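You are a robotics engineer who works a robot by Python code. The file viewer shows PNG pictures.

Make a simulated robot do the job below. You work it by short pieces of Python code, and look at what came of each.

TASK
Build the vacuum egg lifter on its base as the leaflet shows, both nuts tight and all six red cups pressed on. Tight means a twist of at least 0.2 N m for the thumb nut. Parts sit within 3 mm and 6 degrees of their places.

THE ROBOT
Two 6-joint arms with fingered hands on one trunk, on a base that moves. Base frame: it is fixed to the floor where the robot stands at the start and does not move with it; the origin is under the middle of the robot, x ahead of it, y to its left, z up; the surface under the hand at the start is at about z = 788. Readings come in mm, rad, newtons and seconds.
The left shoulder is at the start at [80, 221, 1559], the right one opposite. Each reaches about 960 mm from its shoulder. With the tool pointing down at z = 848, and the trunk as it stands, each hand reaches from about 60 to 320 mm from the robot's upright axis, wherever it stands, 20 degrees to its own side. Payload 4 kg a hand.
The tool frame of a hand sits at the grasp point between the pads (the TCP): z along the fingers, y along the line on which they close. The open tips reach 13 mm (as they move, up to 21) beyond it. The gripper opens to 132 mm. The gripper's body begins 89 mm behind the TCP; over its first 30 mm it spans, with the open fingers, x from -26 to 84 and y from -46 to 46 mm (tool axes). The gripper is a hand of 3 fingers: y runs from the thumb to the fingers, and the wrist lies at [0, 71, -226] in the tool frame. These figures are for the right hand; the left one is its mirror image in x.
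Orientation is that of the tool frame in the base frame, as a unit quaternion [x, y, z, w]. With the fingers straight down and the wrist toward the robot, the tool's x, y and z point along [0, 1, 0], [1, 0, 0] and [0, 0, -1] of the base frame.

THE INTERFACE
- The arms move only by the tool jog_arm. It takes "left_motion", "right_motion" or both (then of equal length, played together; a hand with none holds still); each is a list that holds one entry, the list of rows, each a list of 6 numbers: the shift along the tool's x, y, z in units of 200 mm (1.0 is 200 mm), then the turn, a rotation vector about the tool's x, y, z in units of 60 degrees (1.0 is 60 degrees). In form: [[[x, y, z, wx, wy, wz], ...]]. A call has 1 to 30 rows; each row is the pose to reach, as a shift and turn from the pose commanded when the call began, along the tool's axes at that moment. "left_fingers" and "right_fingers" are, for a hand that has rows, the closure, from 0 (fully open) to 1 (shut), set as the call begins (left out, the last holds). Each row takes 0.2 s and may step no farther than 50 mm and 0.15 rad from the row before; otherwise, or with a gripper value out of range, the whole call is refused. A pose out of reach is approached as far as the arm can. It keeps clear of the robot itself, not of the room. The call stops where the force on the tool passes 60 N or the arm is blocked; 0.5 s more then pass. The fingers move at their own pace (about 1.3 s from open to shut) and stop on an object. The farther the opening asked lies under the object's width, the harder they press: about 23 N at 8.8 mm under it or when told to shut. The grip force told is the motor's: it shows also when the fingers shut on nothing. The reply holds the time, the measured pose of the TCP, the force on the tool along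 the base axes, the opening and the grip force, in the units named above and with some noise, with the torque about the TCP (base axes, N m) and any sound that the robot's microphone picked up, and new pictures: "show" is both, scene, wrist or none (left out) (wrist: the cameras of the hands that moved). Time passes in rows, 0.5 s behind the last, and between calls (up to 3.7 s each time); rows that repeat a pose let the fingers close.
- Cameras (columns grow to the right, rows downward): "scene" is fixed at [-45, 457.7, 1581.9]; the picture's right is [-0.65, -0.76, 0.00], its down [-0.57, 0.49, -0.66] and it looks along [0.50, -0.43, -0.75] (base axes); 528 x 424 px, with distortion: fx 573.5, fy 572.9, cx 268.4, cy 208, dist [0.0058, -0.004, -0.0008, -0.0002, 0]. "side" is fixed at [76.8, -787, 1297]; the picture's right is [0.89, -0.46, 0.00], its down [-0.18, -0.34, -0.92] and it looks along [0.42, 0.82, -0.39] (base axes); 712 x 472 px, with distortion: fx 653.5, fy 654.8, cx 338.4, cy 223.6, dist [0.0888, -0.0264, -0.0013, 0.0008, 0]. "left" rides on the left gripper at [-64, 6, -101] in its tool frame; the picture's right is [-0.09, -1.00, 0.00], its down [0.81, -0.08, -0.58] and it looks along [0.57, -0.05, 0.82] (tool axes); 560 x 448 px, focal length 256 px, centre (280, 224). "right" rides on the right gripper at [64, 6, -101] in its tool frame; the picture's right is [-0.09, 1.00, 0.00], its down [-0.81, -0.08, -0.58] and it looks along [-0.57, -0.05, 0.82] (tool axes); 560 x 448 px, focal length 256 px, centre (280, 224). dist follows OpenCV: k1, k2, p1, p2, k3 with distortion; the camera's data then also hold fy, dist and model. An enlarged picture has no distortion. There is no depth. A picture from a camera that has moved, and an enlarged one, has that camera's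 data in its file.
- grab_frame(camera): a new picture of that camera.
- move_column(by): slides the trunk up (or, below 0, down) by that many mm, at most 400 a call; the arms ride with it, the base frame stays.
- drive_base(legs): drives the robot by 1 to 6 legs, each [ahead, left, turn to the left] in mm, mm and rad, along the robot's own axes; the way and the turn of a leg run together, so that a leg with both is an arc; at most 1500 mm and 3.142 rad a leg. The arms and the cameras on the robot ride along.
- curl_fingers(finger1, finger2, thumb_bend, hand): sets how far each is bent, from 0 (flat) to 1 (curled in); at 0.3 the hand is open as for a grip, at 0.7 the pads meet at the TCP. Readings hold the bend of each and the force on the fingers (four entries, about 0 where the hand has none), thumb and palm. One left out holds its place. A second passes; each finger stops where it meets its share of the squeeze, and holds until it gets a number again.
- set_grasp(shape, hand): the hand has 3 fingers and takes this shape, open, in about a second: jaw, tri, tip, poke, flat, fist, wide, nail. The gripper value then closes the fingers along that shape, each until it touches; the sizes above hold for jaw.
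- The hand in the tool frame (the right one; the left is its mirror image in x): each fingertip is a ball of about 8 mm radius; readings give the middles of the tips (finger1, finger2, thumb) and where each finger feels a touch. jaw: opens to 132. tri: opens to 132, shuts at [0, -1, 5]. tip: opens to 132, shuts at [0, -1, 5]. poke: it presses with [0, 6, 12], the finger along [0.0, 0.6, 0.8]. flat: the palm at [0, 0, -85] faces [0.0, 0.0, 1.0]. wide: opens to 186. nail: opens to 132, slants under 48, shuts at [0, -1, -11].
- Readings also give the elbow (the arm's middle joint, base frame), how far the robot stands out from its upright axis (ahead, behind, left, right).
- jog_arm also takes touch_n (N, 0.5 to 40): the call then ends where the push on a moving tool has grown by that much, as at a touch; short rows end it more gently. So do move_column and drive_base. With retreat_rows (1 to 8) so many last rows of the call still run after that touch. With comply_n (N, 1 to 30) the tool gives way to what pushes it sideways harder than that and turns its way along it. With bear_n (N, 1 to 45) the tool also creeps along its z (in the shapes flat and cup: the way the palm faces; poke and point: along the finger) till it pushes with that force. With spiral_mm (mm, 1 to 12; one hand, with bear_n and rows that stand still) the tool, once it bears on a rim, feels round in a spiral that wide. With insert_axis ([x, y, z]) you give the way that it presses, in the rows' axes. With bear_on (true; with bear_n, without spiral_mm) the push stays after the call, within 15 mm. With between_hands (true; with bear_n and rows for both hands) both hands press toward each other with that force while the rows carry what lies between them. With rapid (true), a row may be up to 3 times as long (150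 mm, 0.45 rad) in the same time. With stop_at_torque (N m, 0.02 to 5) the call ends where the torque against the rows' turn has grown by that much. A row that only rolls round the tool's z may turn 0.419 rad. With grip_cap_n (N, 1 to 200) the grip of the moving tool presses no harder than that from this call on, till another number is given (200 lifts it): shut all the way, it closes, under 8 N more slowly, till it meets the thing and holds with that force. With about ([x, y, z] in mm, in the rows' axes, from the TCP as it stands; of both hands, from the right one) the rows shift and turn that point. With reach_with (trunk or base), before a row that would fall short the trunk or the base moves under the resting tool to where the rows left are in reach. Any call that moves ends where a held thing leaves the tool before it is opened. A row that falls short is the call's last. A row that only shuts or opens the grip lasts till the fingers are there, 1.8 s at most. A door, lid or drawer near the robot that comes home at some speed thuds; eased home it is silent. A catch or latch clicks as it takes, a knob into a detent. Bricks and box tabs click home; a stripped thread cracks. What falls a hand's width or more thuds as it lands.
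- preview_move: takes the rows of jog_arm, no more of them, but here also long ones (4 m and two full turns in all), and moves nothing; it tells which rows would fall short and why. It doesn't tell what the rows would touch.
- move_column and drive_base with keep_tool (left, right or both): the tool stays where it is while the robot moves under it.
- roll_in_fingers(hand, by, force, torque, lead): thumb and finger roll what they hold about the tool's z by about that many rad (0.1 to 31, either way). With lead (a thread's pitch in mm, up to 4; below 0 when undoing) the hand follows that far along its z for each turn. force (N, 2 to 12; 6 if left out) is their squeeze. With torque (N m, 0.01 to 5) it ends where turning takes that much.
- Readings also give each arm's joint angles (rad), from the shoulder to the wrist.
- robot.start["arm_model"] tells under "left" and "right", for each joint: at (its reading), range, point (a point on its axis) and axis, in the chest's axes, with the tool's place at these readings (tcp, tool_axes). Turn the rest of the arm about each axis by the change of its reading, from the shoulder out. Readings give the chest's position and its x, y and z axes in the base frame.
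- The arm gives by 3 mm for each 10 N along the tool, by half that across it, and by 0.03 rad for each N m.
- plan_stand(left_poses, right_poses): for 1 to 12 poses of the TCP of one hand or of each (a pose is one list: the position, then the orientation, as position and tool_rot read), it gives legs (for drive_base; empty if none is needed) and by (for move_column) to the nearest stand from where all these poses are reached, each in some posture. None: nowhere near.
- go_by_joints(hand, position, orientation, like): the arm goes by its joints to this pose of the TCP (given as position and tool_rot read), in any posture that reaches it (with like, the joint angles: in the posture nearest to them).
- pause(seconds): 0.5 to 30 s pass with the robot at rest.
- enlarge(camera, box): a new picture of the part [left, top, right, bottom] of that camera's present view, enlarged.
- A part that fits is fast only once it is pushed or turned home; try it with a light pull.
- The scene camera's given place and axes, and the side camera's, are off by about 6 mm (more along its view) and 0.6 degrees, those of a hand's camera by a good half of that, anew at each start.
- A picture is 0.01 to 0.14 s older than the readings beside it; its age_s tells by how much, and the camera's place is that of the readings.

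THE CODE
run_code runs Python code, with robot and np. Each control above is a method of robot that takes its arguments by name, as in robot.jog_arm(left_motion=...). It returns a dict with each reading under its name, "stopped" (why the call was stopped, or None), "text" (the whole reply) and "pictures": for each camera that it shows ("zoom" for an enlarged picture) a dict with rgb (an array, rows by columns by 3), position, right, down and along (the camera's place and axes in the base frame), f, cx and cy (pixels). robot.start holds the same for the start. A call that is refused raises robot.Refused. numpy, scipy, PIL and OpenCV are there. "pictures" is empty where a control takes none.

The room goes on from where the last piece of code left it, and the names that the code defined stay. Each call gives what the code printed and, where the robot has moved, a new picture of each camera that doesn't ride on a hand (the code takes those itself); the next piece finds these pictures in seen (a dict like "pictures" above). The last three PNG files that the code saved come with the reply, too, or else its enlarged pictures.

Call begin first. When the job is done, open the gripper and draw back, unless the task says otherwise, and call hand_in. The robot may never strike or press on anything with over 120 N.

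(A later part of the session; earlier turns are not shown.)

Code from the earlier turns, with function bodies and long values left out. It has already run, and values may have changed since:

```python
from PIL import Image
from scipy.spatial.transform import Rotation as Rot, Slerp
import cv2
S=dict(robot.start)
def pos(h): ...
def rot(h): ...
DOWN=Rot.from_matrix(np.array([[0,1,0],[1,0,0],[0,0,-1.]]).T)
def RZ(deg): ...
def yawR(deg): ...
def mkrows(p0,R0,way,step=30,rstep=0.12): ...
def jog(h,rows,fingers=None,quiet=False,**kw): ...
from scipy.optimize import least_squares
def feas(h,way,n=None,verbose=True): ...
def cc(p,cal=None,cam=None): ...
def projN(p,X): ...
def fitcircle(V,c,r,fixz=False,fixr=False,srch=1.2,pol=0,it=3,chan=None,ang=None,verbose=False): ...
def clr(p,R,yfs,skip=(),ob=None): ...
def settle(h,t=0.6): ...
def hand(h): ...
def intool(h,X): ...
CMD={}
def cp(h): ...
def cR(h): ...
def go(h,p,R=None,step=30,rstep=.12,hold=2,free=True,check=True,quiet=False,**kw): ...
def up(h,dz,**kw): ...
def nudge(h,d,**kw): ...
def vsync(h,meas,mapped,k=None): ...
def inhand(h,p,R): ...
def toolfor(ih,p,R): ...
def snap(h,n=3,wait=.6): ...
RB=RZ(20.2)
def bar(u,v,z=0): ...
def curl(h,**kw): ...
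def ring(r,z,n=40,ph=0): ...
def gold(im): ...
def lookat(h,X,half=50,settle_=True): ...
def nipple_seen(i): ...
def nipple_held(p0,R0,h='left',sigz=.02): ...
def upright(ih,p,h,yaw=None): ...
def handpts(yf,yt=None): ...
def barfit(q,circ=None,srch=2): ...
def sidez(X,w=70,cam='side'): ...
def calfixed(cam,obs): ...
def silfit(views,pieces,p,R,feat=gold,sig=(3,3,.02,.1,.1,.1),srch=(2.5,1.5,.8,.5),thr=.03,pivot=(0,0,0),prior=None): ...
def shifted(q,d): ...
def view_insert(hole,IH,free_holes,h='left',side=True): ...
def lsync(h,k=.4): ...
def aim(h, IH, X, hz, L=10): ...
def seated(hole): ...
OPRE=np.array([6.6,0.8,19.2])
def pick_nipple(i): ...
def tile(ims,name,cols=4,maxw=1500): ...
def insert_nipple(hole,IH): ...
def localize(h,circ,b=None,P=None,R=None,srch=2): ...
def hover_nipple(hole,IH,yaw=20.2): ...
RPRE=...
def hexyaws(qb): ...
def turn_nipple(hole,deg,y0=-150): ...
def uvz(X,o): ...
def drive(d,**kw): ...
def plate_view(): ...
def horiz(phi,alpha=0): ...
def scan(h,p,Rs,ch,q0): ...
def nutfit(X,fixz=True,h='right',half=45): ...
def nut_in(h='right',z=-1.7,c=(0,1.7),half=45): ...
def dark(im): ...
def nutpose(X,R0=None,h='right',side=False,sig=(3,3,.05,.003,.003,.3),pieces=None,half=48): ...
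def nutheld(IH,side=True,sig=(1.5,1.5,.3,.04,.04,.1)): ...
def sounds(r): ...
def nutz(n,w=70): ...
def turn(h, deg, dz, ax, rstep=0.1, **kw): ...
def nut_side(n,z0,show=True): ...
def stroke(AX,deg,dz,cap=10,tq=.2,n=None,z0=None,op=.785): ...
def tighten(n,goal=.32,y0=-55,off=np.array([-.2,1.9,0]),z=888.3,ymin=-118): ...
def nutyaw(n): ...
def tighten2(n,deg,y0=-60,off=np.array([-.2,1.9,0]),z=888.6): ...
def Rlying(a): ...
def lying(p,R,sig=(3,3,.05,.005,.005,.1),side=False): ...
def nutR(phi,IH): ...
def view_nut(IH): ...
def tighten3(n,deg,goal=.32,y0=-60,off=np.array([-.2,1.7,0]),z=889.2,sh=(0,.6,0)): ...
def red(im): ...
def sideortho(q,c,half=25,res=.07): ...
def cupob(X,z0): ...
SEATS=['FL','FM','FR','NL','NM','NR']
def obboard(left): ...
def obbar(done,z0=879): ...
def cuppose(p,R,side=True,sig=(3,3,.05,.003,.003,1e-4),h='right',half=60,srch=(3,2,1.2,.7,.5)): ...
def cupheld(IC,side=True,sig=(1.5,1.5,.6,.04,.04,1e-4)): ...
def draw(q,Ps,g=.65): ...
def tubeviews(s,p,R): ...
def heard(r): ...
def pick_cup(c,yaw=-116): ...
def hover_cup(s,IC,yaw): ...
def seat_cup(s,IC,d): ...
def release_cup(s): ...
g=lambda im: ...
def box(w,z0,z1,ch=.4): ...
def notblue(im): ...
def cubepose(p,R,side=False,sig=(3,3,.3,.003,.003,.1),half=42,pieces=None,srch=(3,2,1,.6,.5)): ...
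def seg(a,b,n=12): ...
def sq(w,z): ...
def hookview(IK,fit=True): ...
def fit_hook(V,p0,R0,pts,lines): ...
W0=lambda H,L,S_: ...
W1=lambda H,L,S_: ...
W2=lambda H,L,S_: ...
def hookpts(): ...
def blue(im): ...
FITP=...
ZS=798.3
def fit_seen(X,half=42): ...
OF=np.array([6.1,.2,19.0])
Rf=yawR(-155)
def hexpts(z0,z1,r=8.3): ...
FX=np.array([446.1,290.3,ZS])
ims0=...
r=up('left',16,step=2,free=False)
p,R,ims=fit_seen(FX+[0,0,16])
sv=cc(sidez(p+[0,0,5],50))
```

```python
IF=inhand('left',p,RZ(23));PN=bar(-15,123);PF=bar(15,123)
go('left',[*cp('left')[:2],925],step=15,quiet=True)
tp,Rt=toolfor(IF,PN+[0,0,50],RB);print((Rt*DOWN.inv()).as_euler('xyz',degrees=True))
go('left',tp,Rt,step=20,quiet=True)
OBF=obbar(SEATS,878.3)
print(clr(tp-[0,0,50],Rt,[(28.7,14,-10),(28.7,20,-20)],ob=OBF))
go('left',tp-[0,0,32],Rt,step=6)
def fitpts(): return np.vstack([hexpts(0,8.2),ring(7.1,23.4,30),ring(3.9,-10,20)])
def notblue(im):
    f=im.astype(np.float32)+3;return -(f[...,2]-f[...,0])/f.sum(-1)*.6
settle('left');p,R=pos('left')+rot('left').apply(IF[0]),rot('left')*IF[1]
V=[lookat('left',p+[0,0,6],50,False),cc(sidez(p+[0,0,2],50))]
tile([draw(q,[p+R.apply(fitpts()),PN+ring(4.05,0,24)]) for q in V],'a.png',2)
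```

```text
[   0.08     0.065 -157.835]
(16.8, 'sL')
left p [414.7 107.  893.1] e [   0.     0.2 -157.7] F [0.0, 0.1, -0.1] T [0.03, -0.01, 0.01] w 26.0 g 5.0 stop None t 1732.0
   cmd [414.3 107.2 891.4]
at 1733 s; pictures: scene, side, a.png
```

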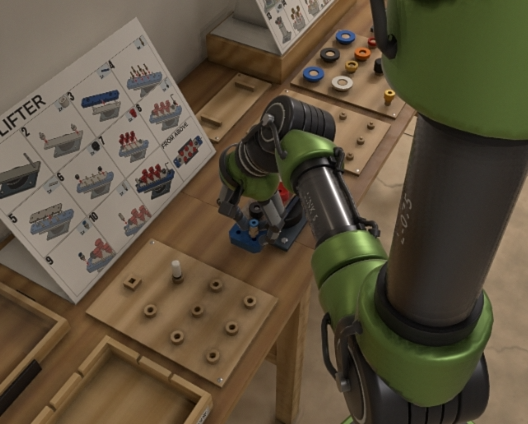

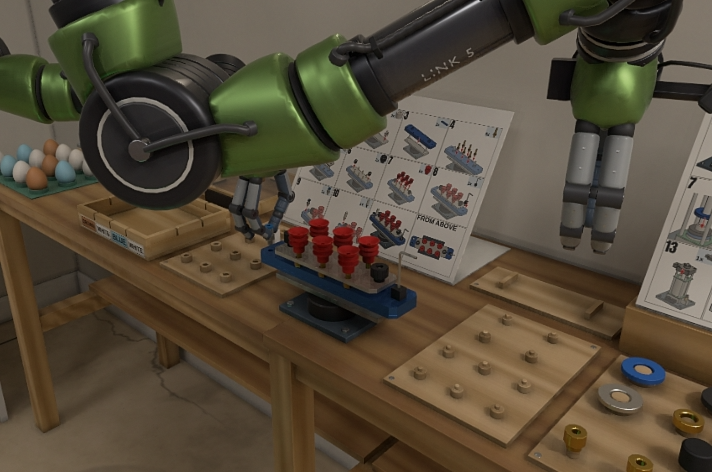

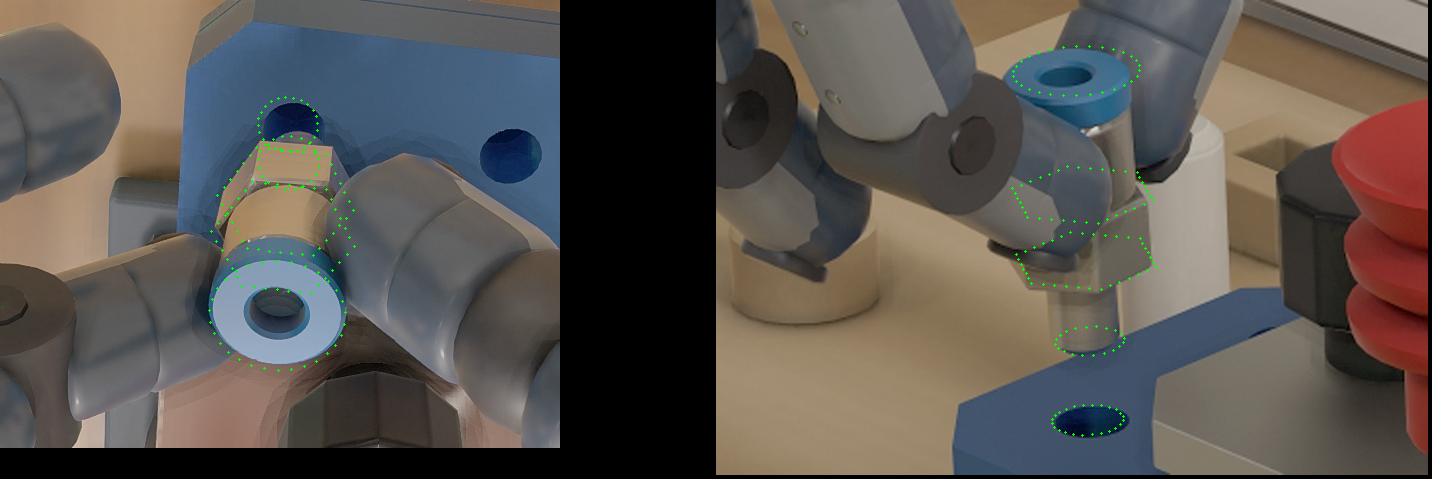

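```python
def fitpts_pose(V,p0,R0,pts,w=None):
    def f(x):
        R=Rot.from_rotvec(x[3:6]/100)*R0;p=p0+x[:3];out=[]
        for k,P,uv in pts:
            q=V[k];X=p+R.apply(P);sc_=q['f']/((X-q['position'])@q['along']);out+=list((projN(q,X[None])[0]-uv)/sc_/.2)
        return np.r_[out,x[:3]/3,x[3:]/20]
    s=least_squares(f,np.zeros(6));print('res',s.fun[:-6].round(1));return p0+s.x[:3],Rot.from_rotvec(s.x[3:6]/100)*R0
def portshift(q,ports):
    D=[]
    for X in ports:
        x=fitcircle([q],X,4.05,fixz=True,srch=2,pol=1)
        if x and x[2]>40 and abs(x[0][3]-4.05)<.3: D.append(X-x[0][:3])
    d=np.mean(D,0) if D else np.zeros(3);print('  port shift',d.round(2),len(D));return d
d=portshift(V[0],[PF]);Vs=[shifted(V[0],d),V[1]]
cx=fitcircle([Vs[0]],p+R.apply([0,0,23.5]),3.4,fixz=True,srch=1.5);print(cx);uvc=projN(Vs[0],cx[0][None,:3])[0];print(uvc)
H=lambda a,z:[8.2*np.cos(np.radians(a)),8.2*np.sin(np.radians(a)),z]
pts=[(0,[0,0,23.5],uvc),(0,H(60,0),(333,147)),(0,H(120,0),(260,142)),(0,H(60,8),(331,184)),(0,H(120,8),(255,180)),(1,[0,0,23.5],(350,77)),(1,[0,0,-10],(368,338))]
p2,R2=fitpts_pose(Vs,p,R,pts)
print(p2,R2.as_euler('xyz',degrees=True),'lean',np.degrees(R2.apply([0,0,1])[:2]),'tip off',p2+R2.apply([0,0,-10])-PN)
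tile([draw(q,[p2+R2.apply(fitpts()),PN+ring(4.05,0,24)]) for q in Vs],'a.png',2)
```

```text
port shift [-1.28  0.59  0.  ] 1
(array([412.254, 101.409, 898.083,   3.392]), 0.06, 72)
[276.918 314.249]
res [ 0.4  0.7 -0.3  0.3  2.   0.9 -1.7 -0.5  0.3 -0.7 -0.3 -0.2 -0.6  0.4]
[413.506 102.147 873.935] [ 1.97  -3.39  25.482] lean [-2.209 -3.235] tip off [0.641 2.007 9.258]
at 1733 s; pictures: a.png
```

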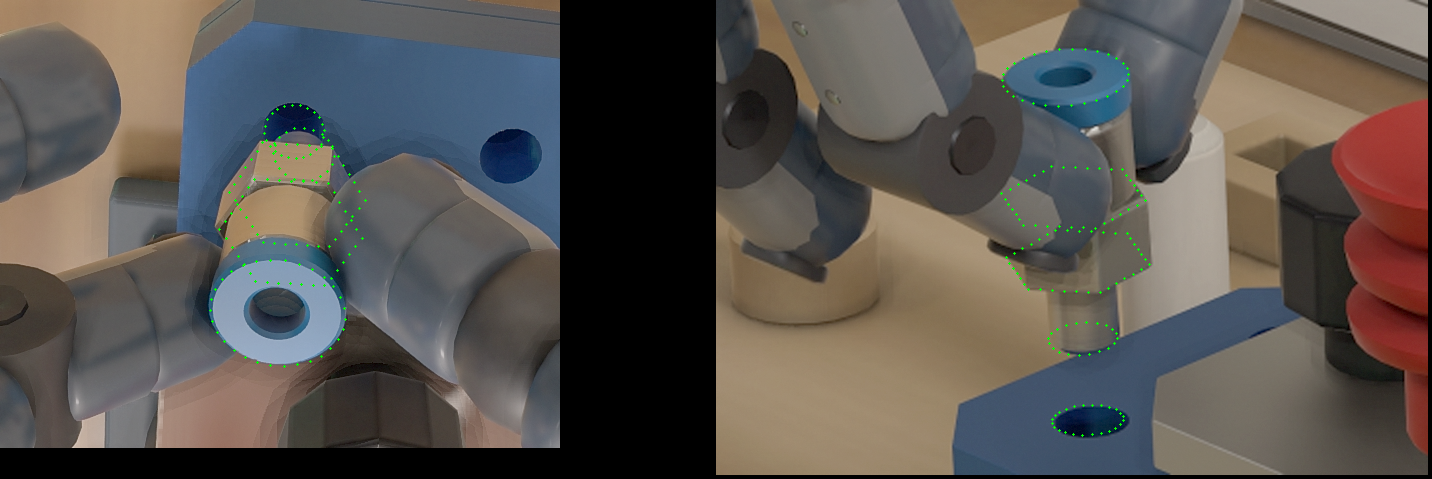

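```python
settle('left')
q1=lookat('left',p2+[0,0,3],27,False);q0=lookat('left',PF,27,False);d=portshift(q0,[PF]);q1=shifted(q1,d)
s1=cc(sidez(p2+[0,0,5],36))
Image.fromarray(np.hstack([cv2.resize(draw(q1,[p2+R2.apply(fitpts()),PN+ring(4.05,0,24)],.8),None,fx=1.5,fy=1.5,interpolation=cv2.INTER_CUBIC)[:672],cv2.resize(draw(s1,[p2+R2.apply(fitpts())]),None,fx=1.5,fy=1.5,interpolation=cv2.INTER_CUBIC)[:672,200:900]])).save('a.png');print(q1['rgb'].shape,s1['rgb'].shape)
```

```text
port shift [-1.24  0.57  0.  ] 1
(448, 560, 3) (475, 712, 3)
at 1733 s; pictures: scene, side, a.png
```

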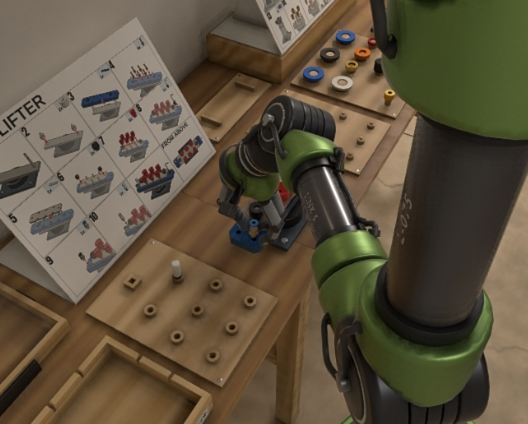

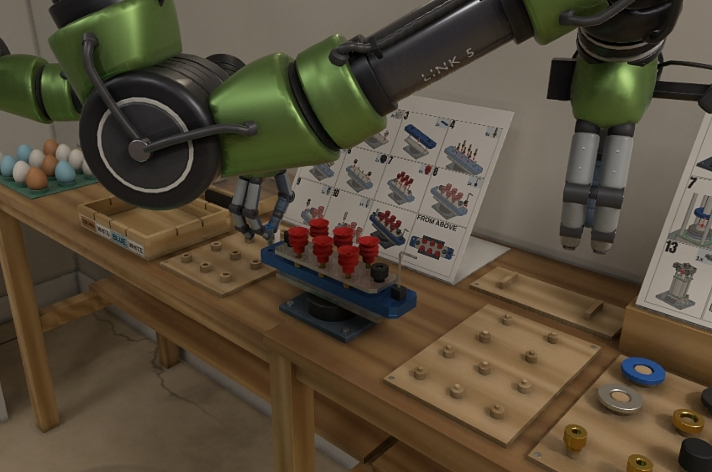

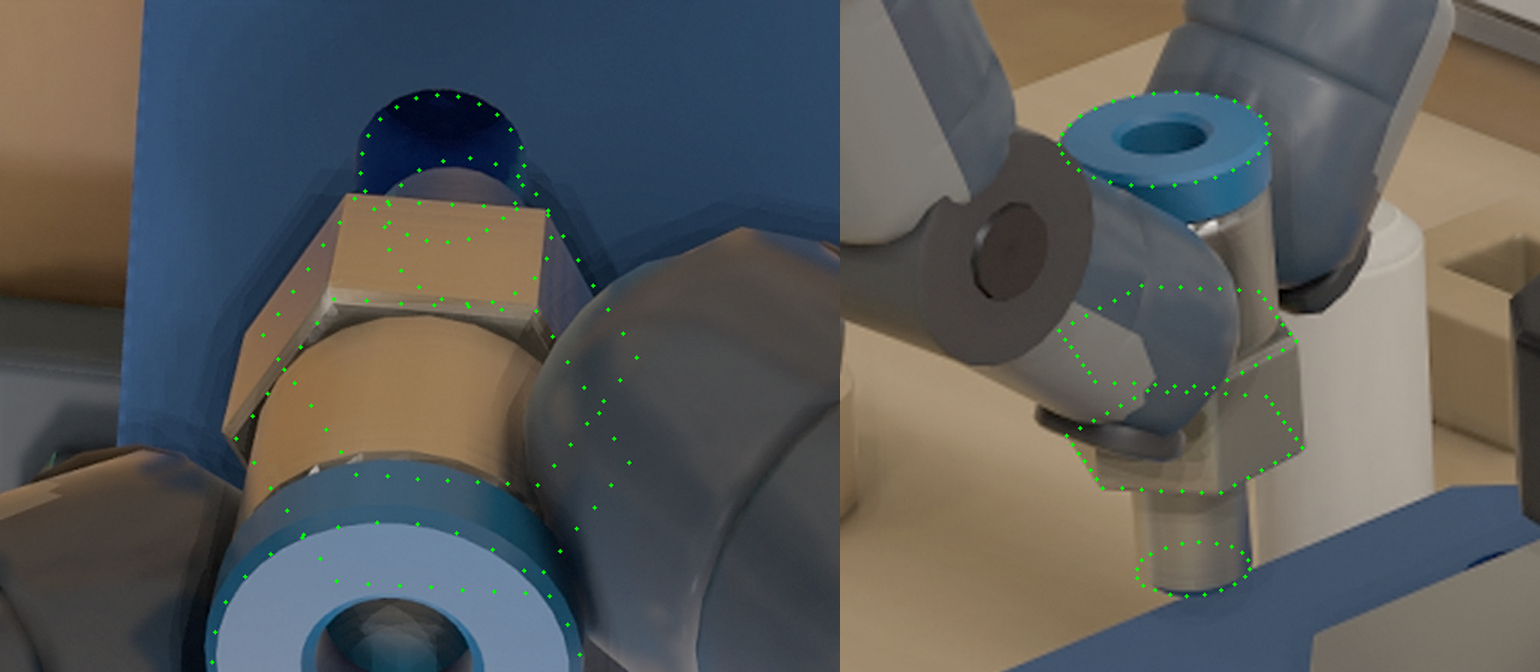

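```python
H=lambda a,z:[8.5*np.cos(np.radians(a)),8.5*np.sin(np.radians(a)),z]
A=lambda x,y:(x/1.5,y/1.5);B=lambda x,y:((x-840+200)/1.5,y/1.5)
pts=[(0,[0,0,23.5],uvc),(1,H(120,0),A(345,194)),(1,H(60,0),A(548,209)),(1,H(180,0),A(246,333)),(1,H(120,7.6),A(328,288)),(1,H(60,7.6),A(538,307)),(1,H(180,7.6),A(222,432)),
 (2,[0,0,23.5],B(1166,137)),(2,[0,0,-10],B(1192,568)),(2,H(180,0),B(1102,489)),(2,H(240,0),B(1222,493)),(2,H(300,0),B(1305,448))]
p2,R2=fitpts_pose([Vs[0],q1,s1],p2,R2,pts)
print(p2,R2.as_euler('xyz',degrees=True),'lean',np.degrees(R2.apply([0,0,1])[:2]),'tip off',p2+R2.apply([0,0,-10])-PN)
S['left_position']=list(pos('left')+d);IF=inhand('left',p2,R2);print('true-cmd',pos('left')-cp('left'));lsync('left',.4)
def hexpts(z0,z1,r=8.5):
    A=ring(r,z0,6);B=ring(r,z1,6);return np.vstack([seg(A[i],A[(i+1)%6],7) for i in range(6)]+[seg(B[i],B[(i+1)%6],7) for i in range(6)])
def fitview(IF,X,other,pts):
    settle('left');q0=lookat('left',other,30,False);d=portshift(q0,[other]) if other is not None else 0
    p=pos('left')+rot('left').apply(IF[0]);q=shifted(lookat('left',p+[0,0,8],42,False),d);S['left_position']=list(pos('left')+d)
    p,R=pos('left')+rot('left').apply(IF[0]),rot('left')*IF[1];s=cc(sidez(p+[0,0,4],44))
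    print('  tip off',(p+R.apply([0,0,-10])-X).round(2),'true-cmd',(pos('left')-cp('left')).round(1),S['left_wrist_force'])
    return p,R,[q,s],[draw(v,[p+R.apply(pts),X+ring(4.05,0,24)]) for v in(q,s)]
tp,Rt=toolfor(IF,PN+[0,0,13],RB);Rt=Rt*(rot('left').inv()*cR('left'))
go('left',tp,Rt,step=2,rstep=.03,free=False)
p,R,V,ims=fitview(IF,PN,PF,fitpts());tile(ims,'a.png',2)
```

```text
res [-0.1  0.9  0.7  0.8 -0.4  0.2  1.4  1.1  0.1  0.3 -0.4 -1.   1.5  0.1 -1.   0.  -0.1  0.8 -1.2 -0.2 -0.7  0.6 -0.4  0.1]
[413.326 101.94  874.015] [ 1.716 -3.02  25.086] lean [-2.005 -2.833] tip off [0.425 1.729 9.333]
true-cmd [-1.146  0.731  1.161]
left p [415.9 108.2 886.1] e [   2.    -2.8 -163. ] F [-0.4, 0.6, 0.2] T [-0.01, 0.02, 0.0] w 26.0 g 4.4 stop None t 1734.7
   cmd [414.3 107.6 886. ]
  port shift [-0.5  -0.58  0.  ] 1
  tip off [-0.25  0.05  3.37] true-cmd [-0.1  0.1  0.4] [0.0, 0.8, -0.3]
at 1735 s; pictures: scene, side, a.png
```

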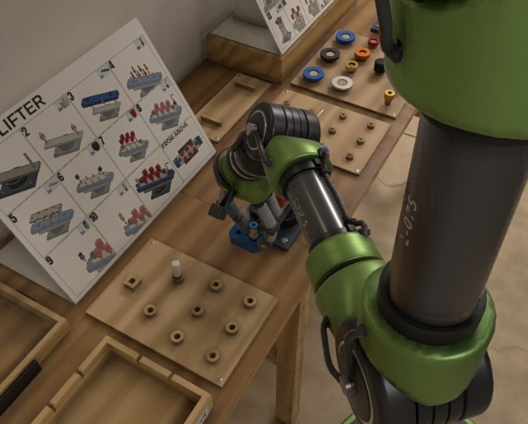

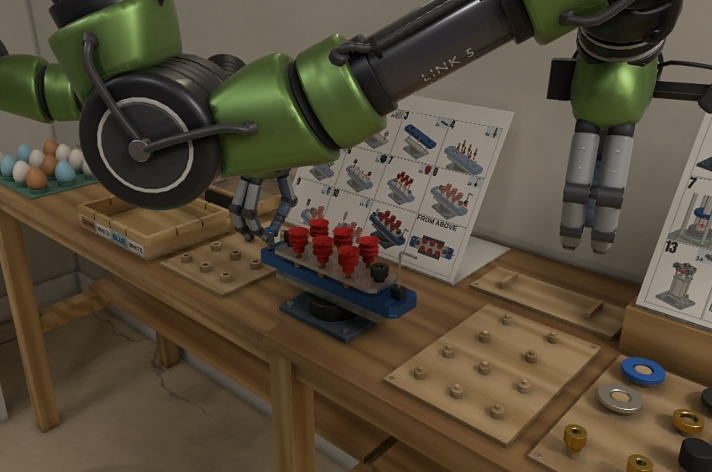

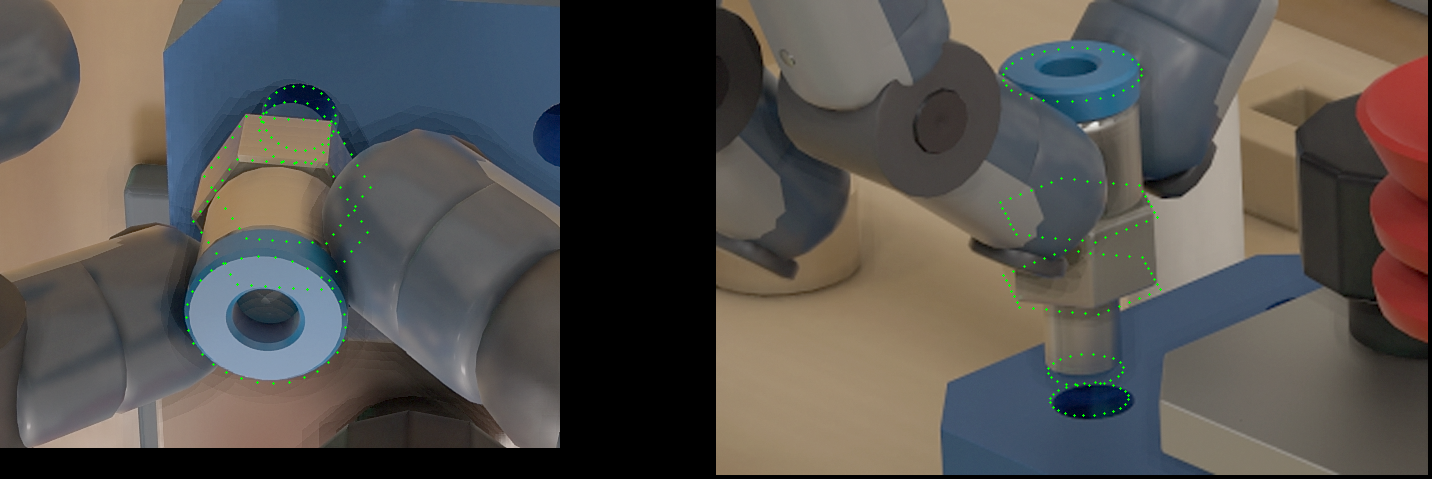

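```python
go('left',cp('left')+[.5,-.5,-1.5],step=1,free=False,quiet=True)
r=go('left',cp('left')+[0,0,-9.5],step=1,touch_n=1.8,hold=0,free=False);sounds(r)
p,R,V,ims=fitview(IF,PN,PF,fitpts());hand('left');tile(ims,'a.png',2)
```

```text
left p [415.4 106.6 880.4] e [   1.8   -3.1 -163. ] F [-0.7, -1.1, 0.1] T [-0.04, 0.04, 0.0] w 22.0 g 3.6 stop stopped in row 7 (left hand): the force on the tool changed by as much as was asked; the commanded pose now lies on the row's line, as far along as the tool got t 1738.0
   cmd [414.8 107.1 880.4]
  port shift [-1.09 -0.22  0.  ] 1
  tip off [-0.45 -0.74 -2.53] true-cmd [-0.8 -0.2  0. ] [0.4, 0.0, -1.0]
  tips [[-12.0, 28.7, 5.5], [12.5, 11.7, 2.1], [0.0, -6.4, -0.6]] ff [0.1, 3.2, 0.0, 0.0, 3.0, 0.1] touch [None, [8.2, 9.8, 8.4], [3.0, -3.0, 4.1]]
at 1739 s; pictures: scene, side, a.png
```

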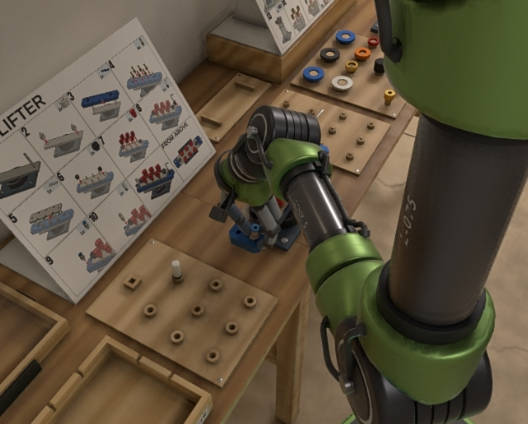

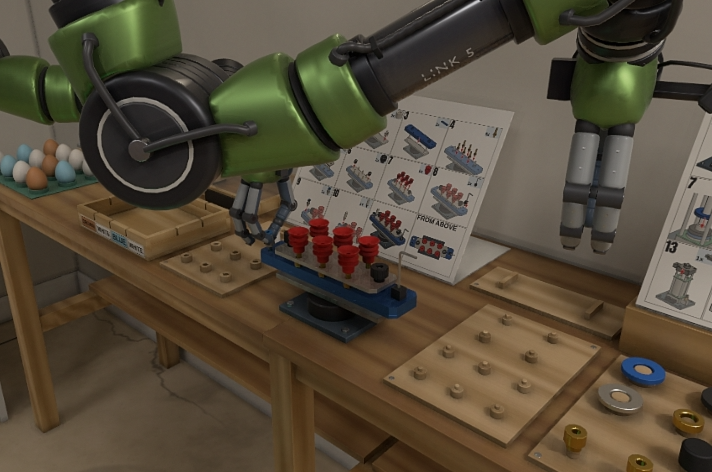

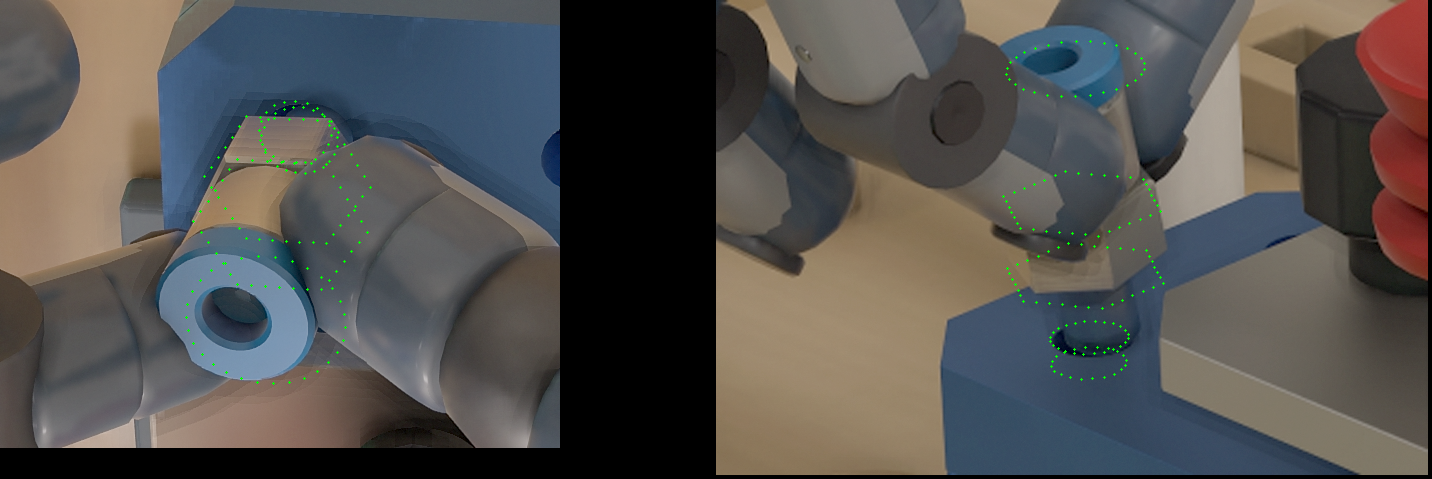

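```python
pts=[(0,[0,0,23.5],(236,317)),(0,H(120,0),(244,116)),(0,H(60,0),(333,119)),(0,H(120,7.6),(224,160)),(0,H(60,7.6),(318,163)),
 (1,[0,0,23.5],(1052-716,59)),(1,[0,0,-10],(1099-716,335)),(1,H(180,0),(1030-716,291)),(1,H(240,0),(1112-716,289)),(1,H(300,0),(1166-716,247))]
p2,R2=fitpts_pose(V,p,R,pts)
print(p2,R2.as_euler('xyz',degrees=True),'lean',np.degrees(R2.apply([0,0,1])[:2]),'tip off',p2+R2.apply([0,0,-10])-PN)
IF2=inhand('left',p2,R2)
p,R,V,ims=fitview(IF2,PN,PF,fitpts());hand('left');print(S['left_bend']);tile(ims,'a.png',2)
```

```text
res [ 0.2  2.6  1.5  0.9 -0.8  0.5  1.3 -1.6 -1.5 -1.7 -1.  -1.   0.1  0.1  0.7  0.2 -0.1 -0.4 -0.6  1.5]
[413.419 101.344 864.092] [-1.084 -8.117 27.011] lean [-7.699 -2.708] tip off [ 1.512  1.111 -0.506]
  port shift [-1.05 -0.31  0.  ] 1
  tip off [ 1.5   1.02 -0.51] true-cmd [-0.8 -0.3  0. ] [0.2, -0.2, 0.1]
  tips [[-12.0, 28.7, 5.5], [12.5, 11.7, 2.1], [0.0, -6.4, -0.6]] ff [0.1, 3.0, 0.0, 0.0, 3.0, 0.0] touch [None, [6.4, 10.1, 8.1], [2.6, -3.3, 4.7]]
[0.57, 0.69, 0.69]
at 1739 s; pictures: scene, side, a.png
```

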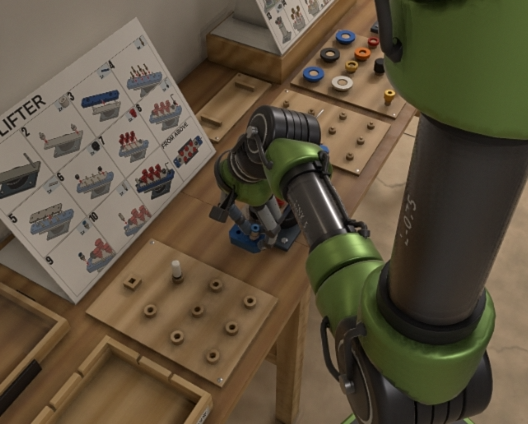

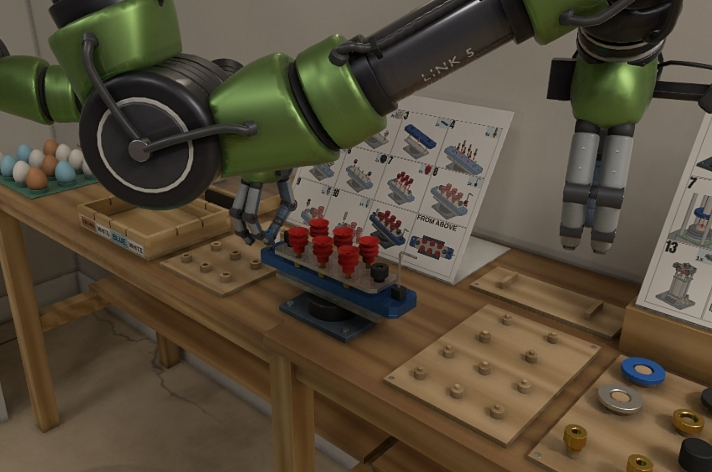

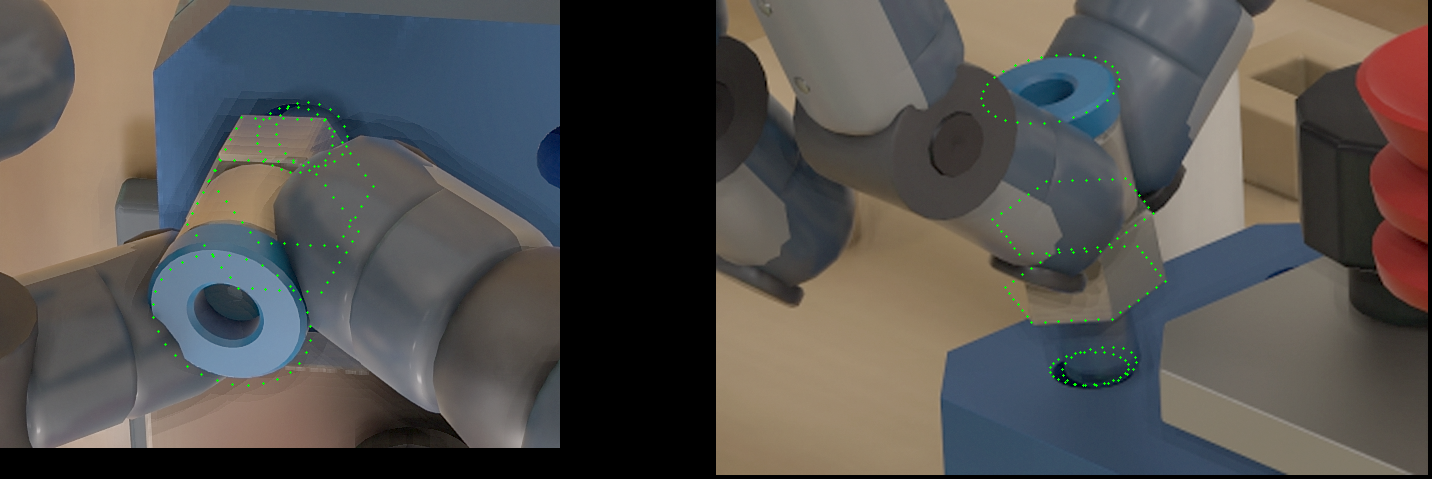

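```python
IF=IF2
Rp=cR('left')*IF[1];z=Rp.apply([0,0,1]);Q=Rot.from_rotvec(np.cross(z,[0,0,1]))
tip=cp('left')+cR('left').apply(IF[0])+Rp.apply([0,0,-10]);print('tip by cmd',tip-PN)
way=[]
for s_ in np.linspace(0,1,9)[1:]:
    Qs=Rot.from_rotvec(Q.as_rotvec()*s_);way.append((tip+Qs.apply(cp('left')-tip)+np.array([-1.4,-.9,0])*s_,Qs*cR('left')))
print(feas('left',way[-1:]))
r=jog('left',mkrows(cp('left'),cR('left'),way,50,.149)+mkrows(cp('left'),cR('left'),way,50,.149)[-1:]*2);sounds(r)
CMD['left'].update(p=way[-1][0],R=way[-1][1],last=pos('left'),lastR=rot('left'))
p,R,V,ims=fitview(IF,PN,PF,fitpts());hand('left');tile(ims,'a.png',2)
```

```text
tip by cmd [ 2.393  1.339 -0.525]
(3.081879366478377e-05, array([-0.339, -0.126,  0.   ,  1.712, -0.29 , -1.169, -2.427]))
left p [416.6 106.  880.6] e [   2.5  -11.1 -162.9] F [0.0, 0.6, -0.6] T [0.03, 0.02, 0.0] w 21.3 g 2.9 stop None t 1741.3
  port shift [-0.8  -0.18  0.  ] 1
  tip off [ 0.93 -1.12 -0.65] true-cmd [-0.1 -1.5 -0.1] [0.1, 0.3, 0.4]
  tips [[-12.0, 28.7, 5.5], [12.5, 11.7, 2.1], [0.2, -5.4, 0.2]] ff [0.0, 2.9, 0.0, 0.0, 3.0, 0.1] touch [None, [8.5, 9.8, 1.8], [3.2, -2.4, 4.4]]
at 1742 s; pictures: scene, side, a.png
```

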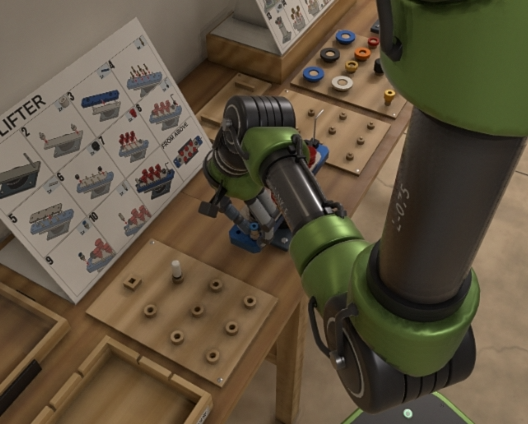

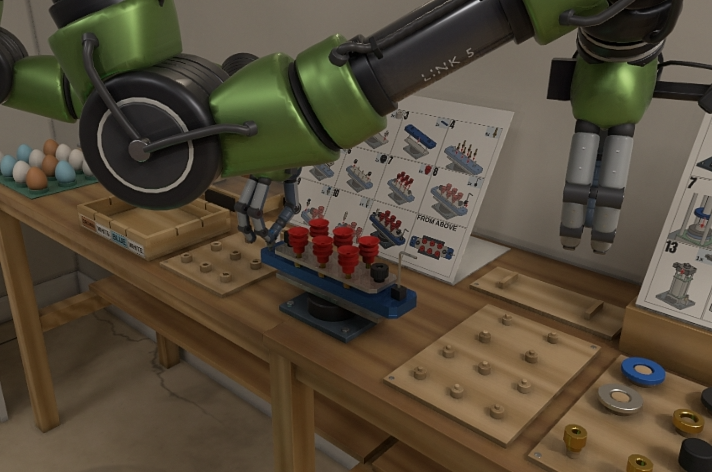

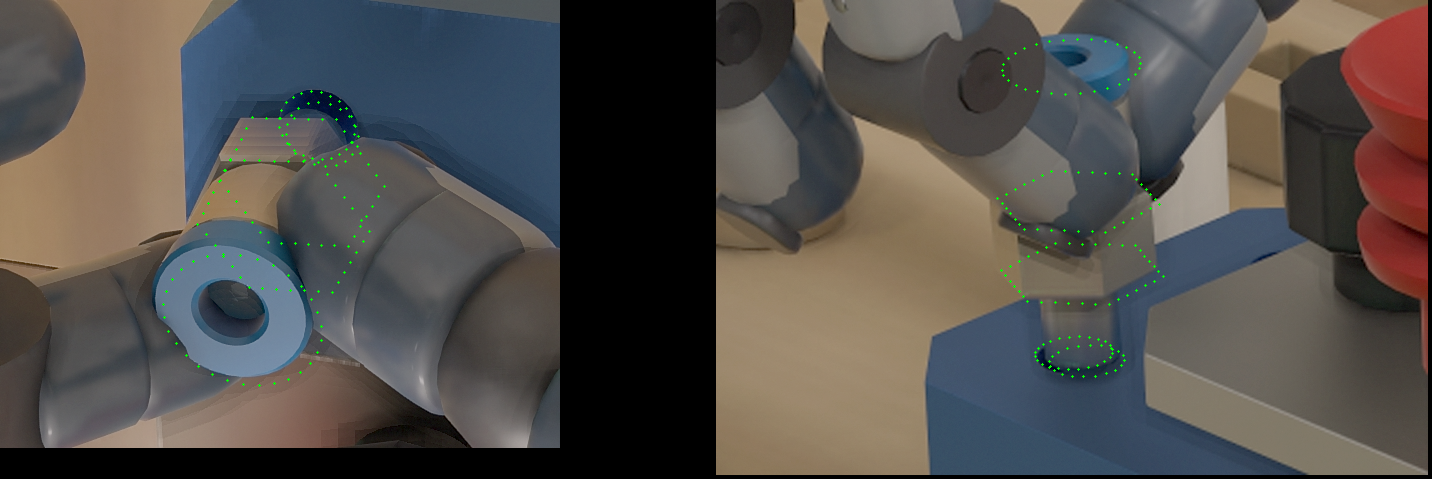

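```python
r=go('left',cp('left')+[0,0,-4],step=.6,touch_n=3,hold=0,free=False);sounds(r)
p,R,V,ims=fitview(IF,PN,PF,fitpts());hand('left');tile(ims,'a.png',2)
```

```text
left p [417.1 107.2 876.5] e [   2.5  -11.1 -162.9] F [0.4, 0.0, 0.0] T [0.02, -0.01, -0.01] w 21.1 g 4.2 stop None t 1743.6
   cmd [416.9 107.4 876. ]
  port shift [-0.17  0.2   0.  ] 1
  tip off [ 0.67  0.48 -3.91] true-cmd [-0.3  0.1  0.6] [0.8, 0.6, 0.0]
  tips [[-12.0, 28.7, 5.5], [12.5, 11.7, 2.1], [0.2, -5.4, 0.2]] ff [0.2, 3.2, 0.0, 0.0, 3.7, 0.0] touch [None, [9.3, 9.8, 5.8], [3.7, -1.5, 5.1]]
at 1744 s; pictures: scene, side, a.png
```

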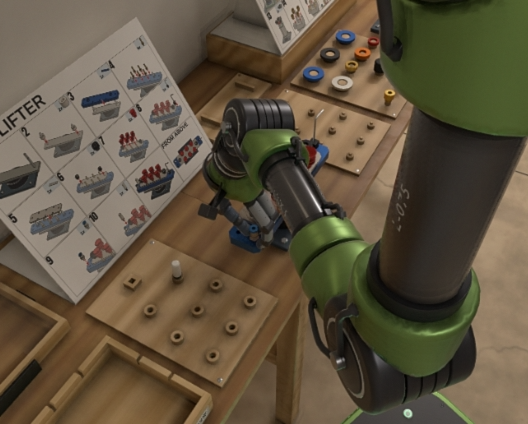

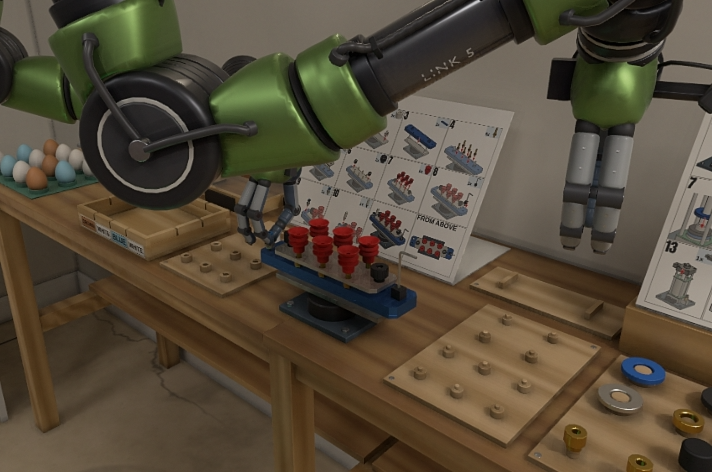

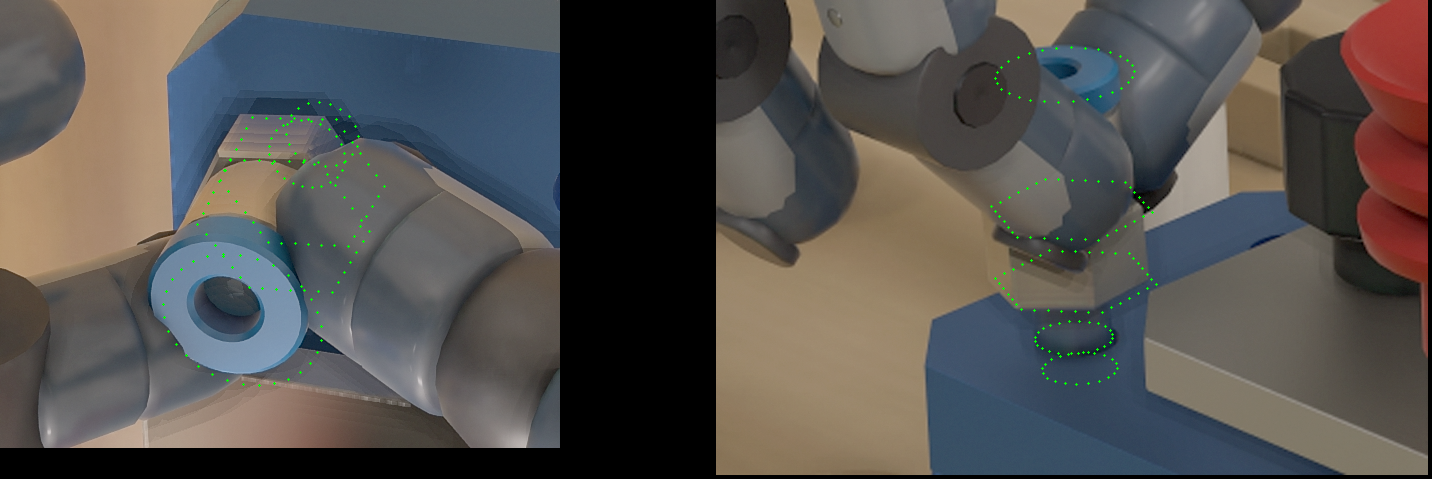

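```python
r=turn('left',6,-1.5,PN,rstep=.03)
r=go('left',cp('left')+[0,0,-4.8],step=.6,touch_n=3,hold=0,free=False);sounds(r)
p,R,V,ims=fitview(IF,PN,PF,fitpts());hand('left')
GF=PN+RB.apply(fitpts())
tile(ims+[draw(v,[GF]) for v in V],'a.png',2)
```

```text
left p [418.  106.7 874.1] e [   2.3  -11.1 -168.7] F [0.7, -1.0, 0.6] T [0.01, -0.01, 0.02] w 21.1 g 3.1 stop None t 1745.4
left p [417.5 107.  871. ] e [   2.2  -11.1 -168.8] F [0.1, 0.0, 0.5] T [-0.01, 0.01, -0.01] w 21.1 g 3.3 stop None t 1747.1
   cmd [417.6 107.  869.7]
  port shift [-0.62  0.45  0.  ] 1
  tip off [ 0.83  0.8  -9.58] true-cmd [-0.2  0.5  1.2] [-0.2, -0.6, 0.8]
  tips [[-12.0, 28.7, 5.5], [12.5, 11.7, 2.1], [0.2, -5.4, 0.2]] ff [0.0, 3.9, 0.0, 0.1, 3.1, 0.0] touch [None, [9.0, 9.6, 4.9], [3.7, -2.1, 4.2]]
at 1748 s; pictures: scene, side, a.png
```

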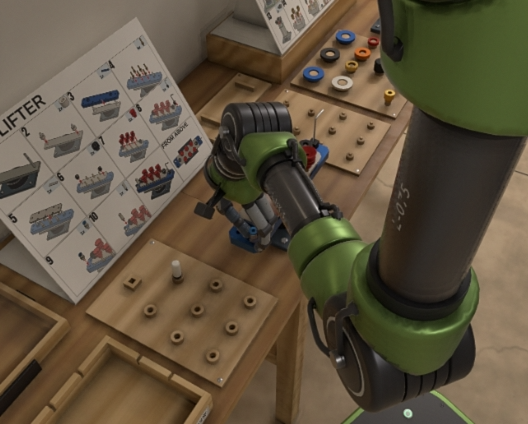

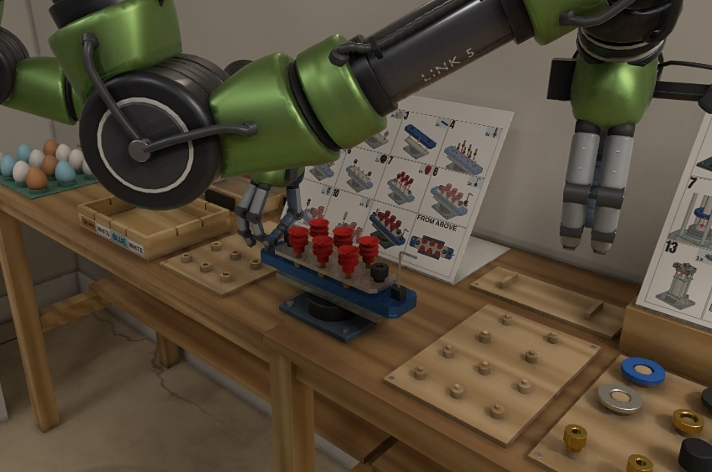

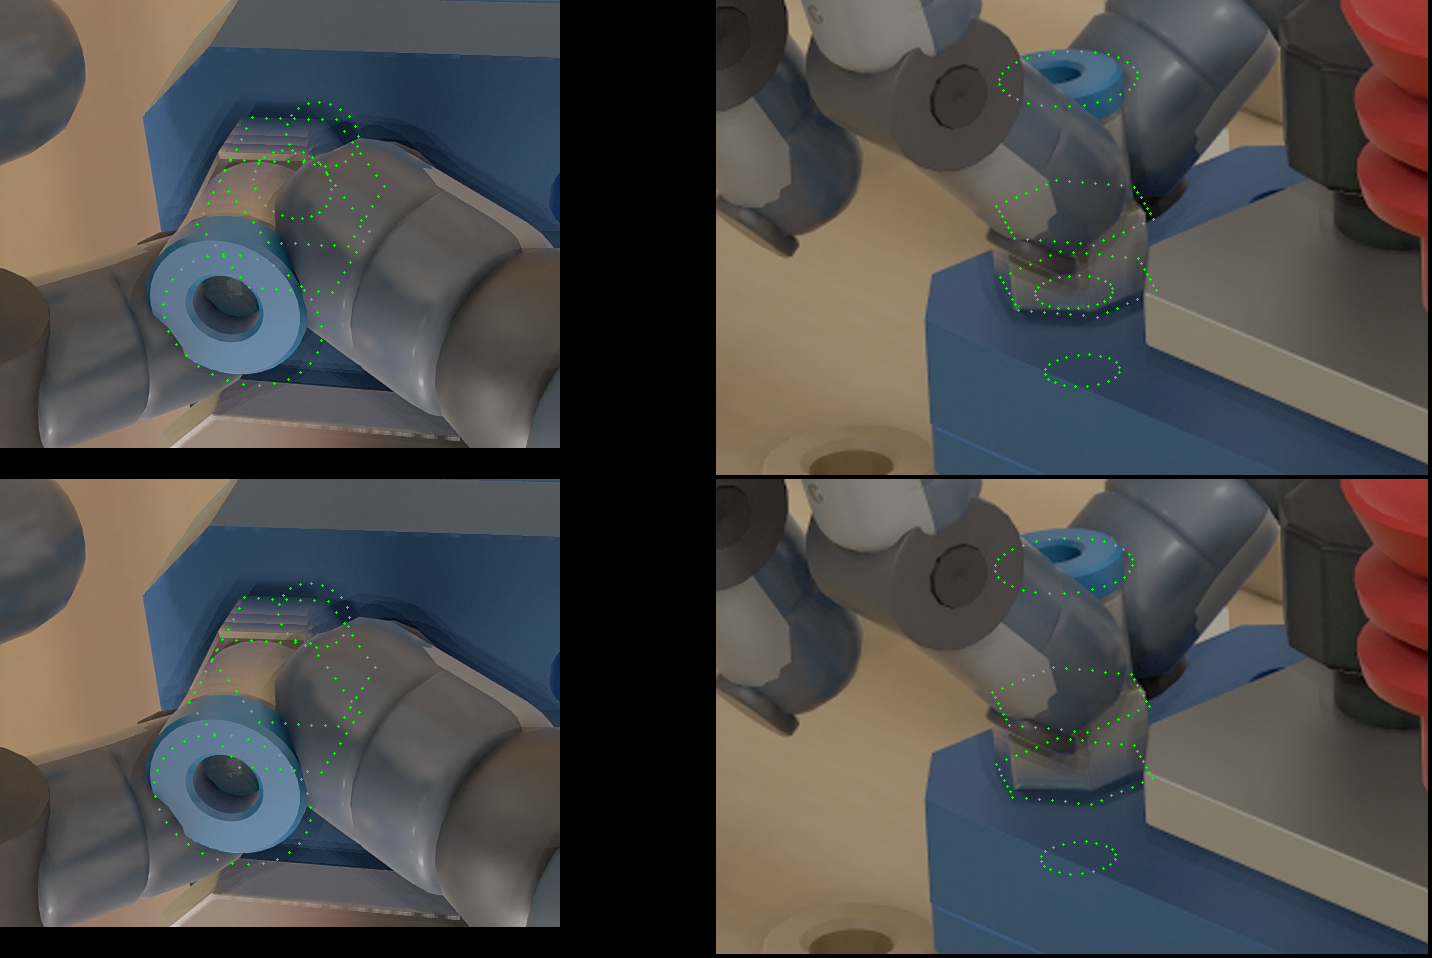

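```python
r=curl('left',finger2=.635,thumb_bend=.635);sounds(r)
r=go('left',cp('left')+[0,0,32],step=4,touch_n=2.5,hold=0,free=False);sounds(r)
go('left',cp('left')+[0,0,2],yawR(-159.7),step=4,rstep=.06)
def seatview(X,other,pts,zc=12):
    settle('left');d=np.zeros(3)
    if other is not None: q0=lookat('left',other,30,False);d=portshift(q0,[other])
    q=shifted(lookat('left',X+[0,0,zc],36,False),d);s=cc(sidez(X+[0,0,zc],44));S['left_position']=list(pos('left')+d)
    return [q,s],[draw(v,[X+RB.apply(pts)]) for v in(q,s)]
V,ims=seatview(PN,PF,np.vstack([hexpts(0,8),ring(7.1,23.4,30)]));tile(ims,'a.png',2)
```

```text
bend [0.57, 0.64, 0.61] w 38.7 g 0.0 F [2.1, -0.1, 5.1]
  tips [[-12.0, 28.7, 5.5], [11.8, 19.3, 4.9], [0.4, -22.8, 3.6]] ff [0.0, 0.0, 0.0, 0.0, 1.0, 0.0] touch [None, None, [0.4, -25.2, 14.0]]
   ['heard: snap']
left p [419.2 105.6 902. ] e [   2.3  -11.2 -168.8] F [0.0, 0.0, 0.3] T [0.04, 0.0, 0.01] w 36.3 g 0.0 stop None t 1751.4
   cmd [417.6 107.  901.7]
left p [420.  106.  903.6] e [   0.2    0.1 -160. ] F [-0.4, 0.1, -0.3] T [-0.02, 0.0, 0.03] w 36.3 g 0.1 stop None t 1752.9
   cmd [418.3 106.7 903.7]
  port shift [-0.12 -0.78  0.  ] 1
at 1754 s; pictures: scene, side, a.png
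```

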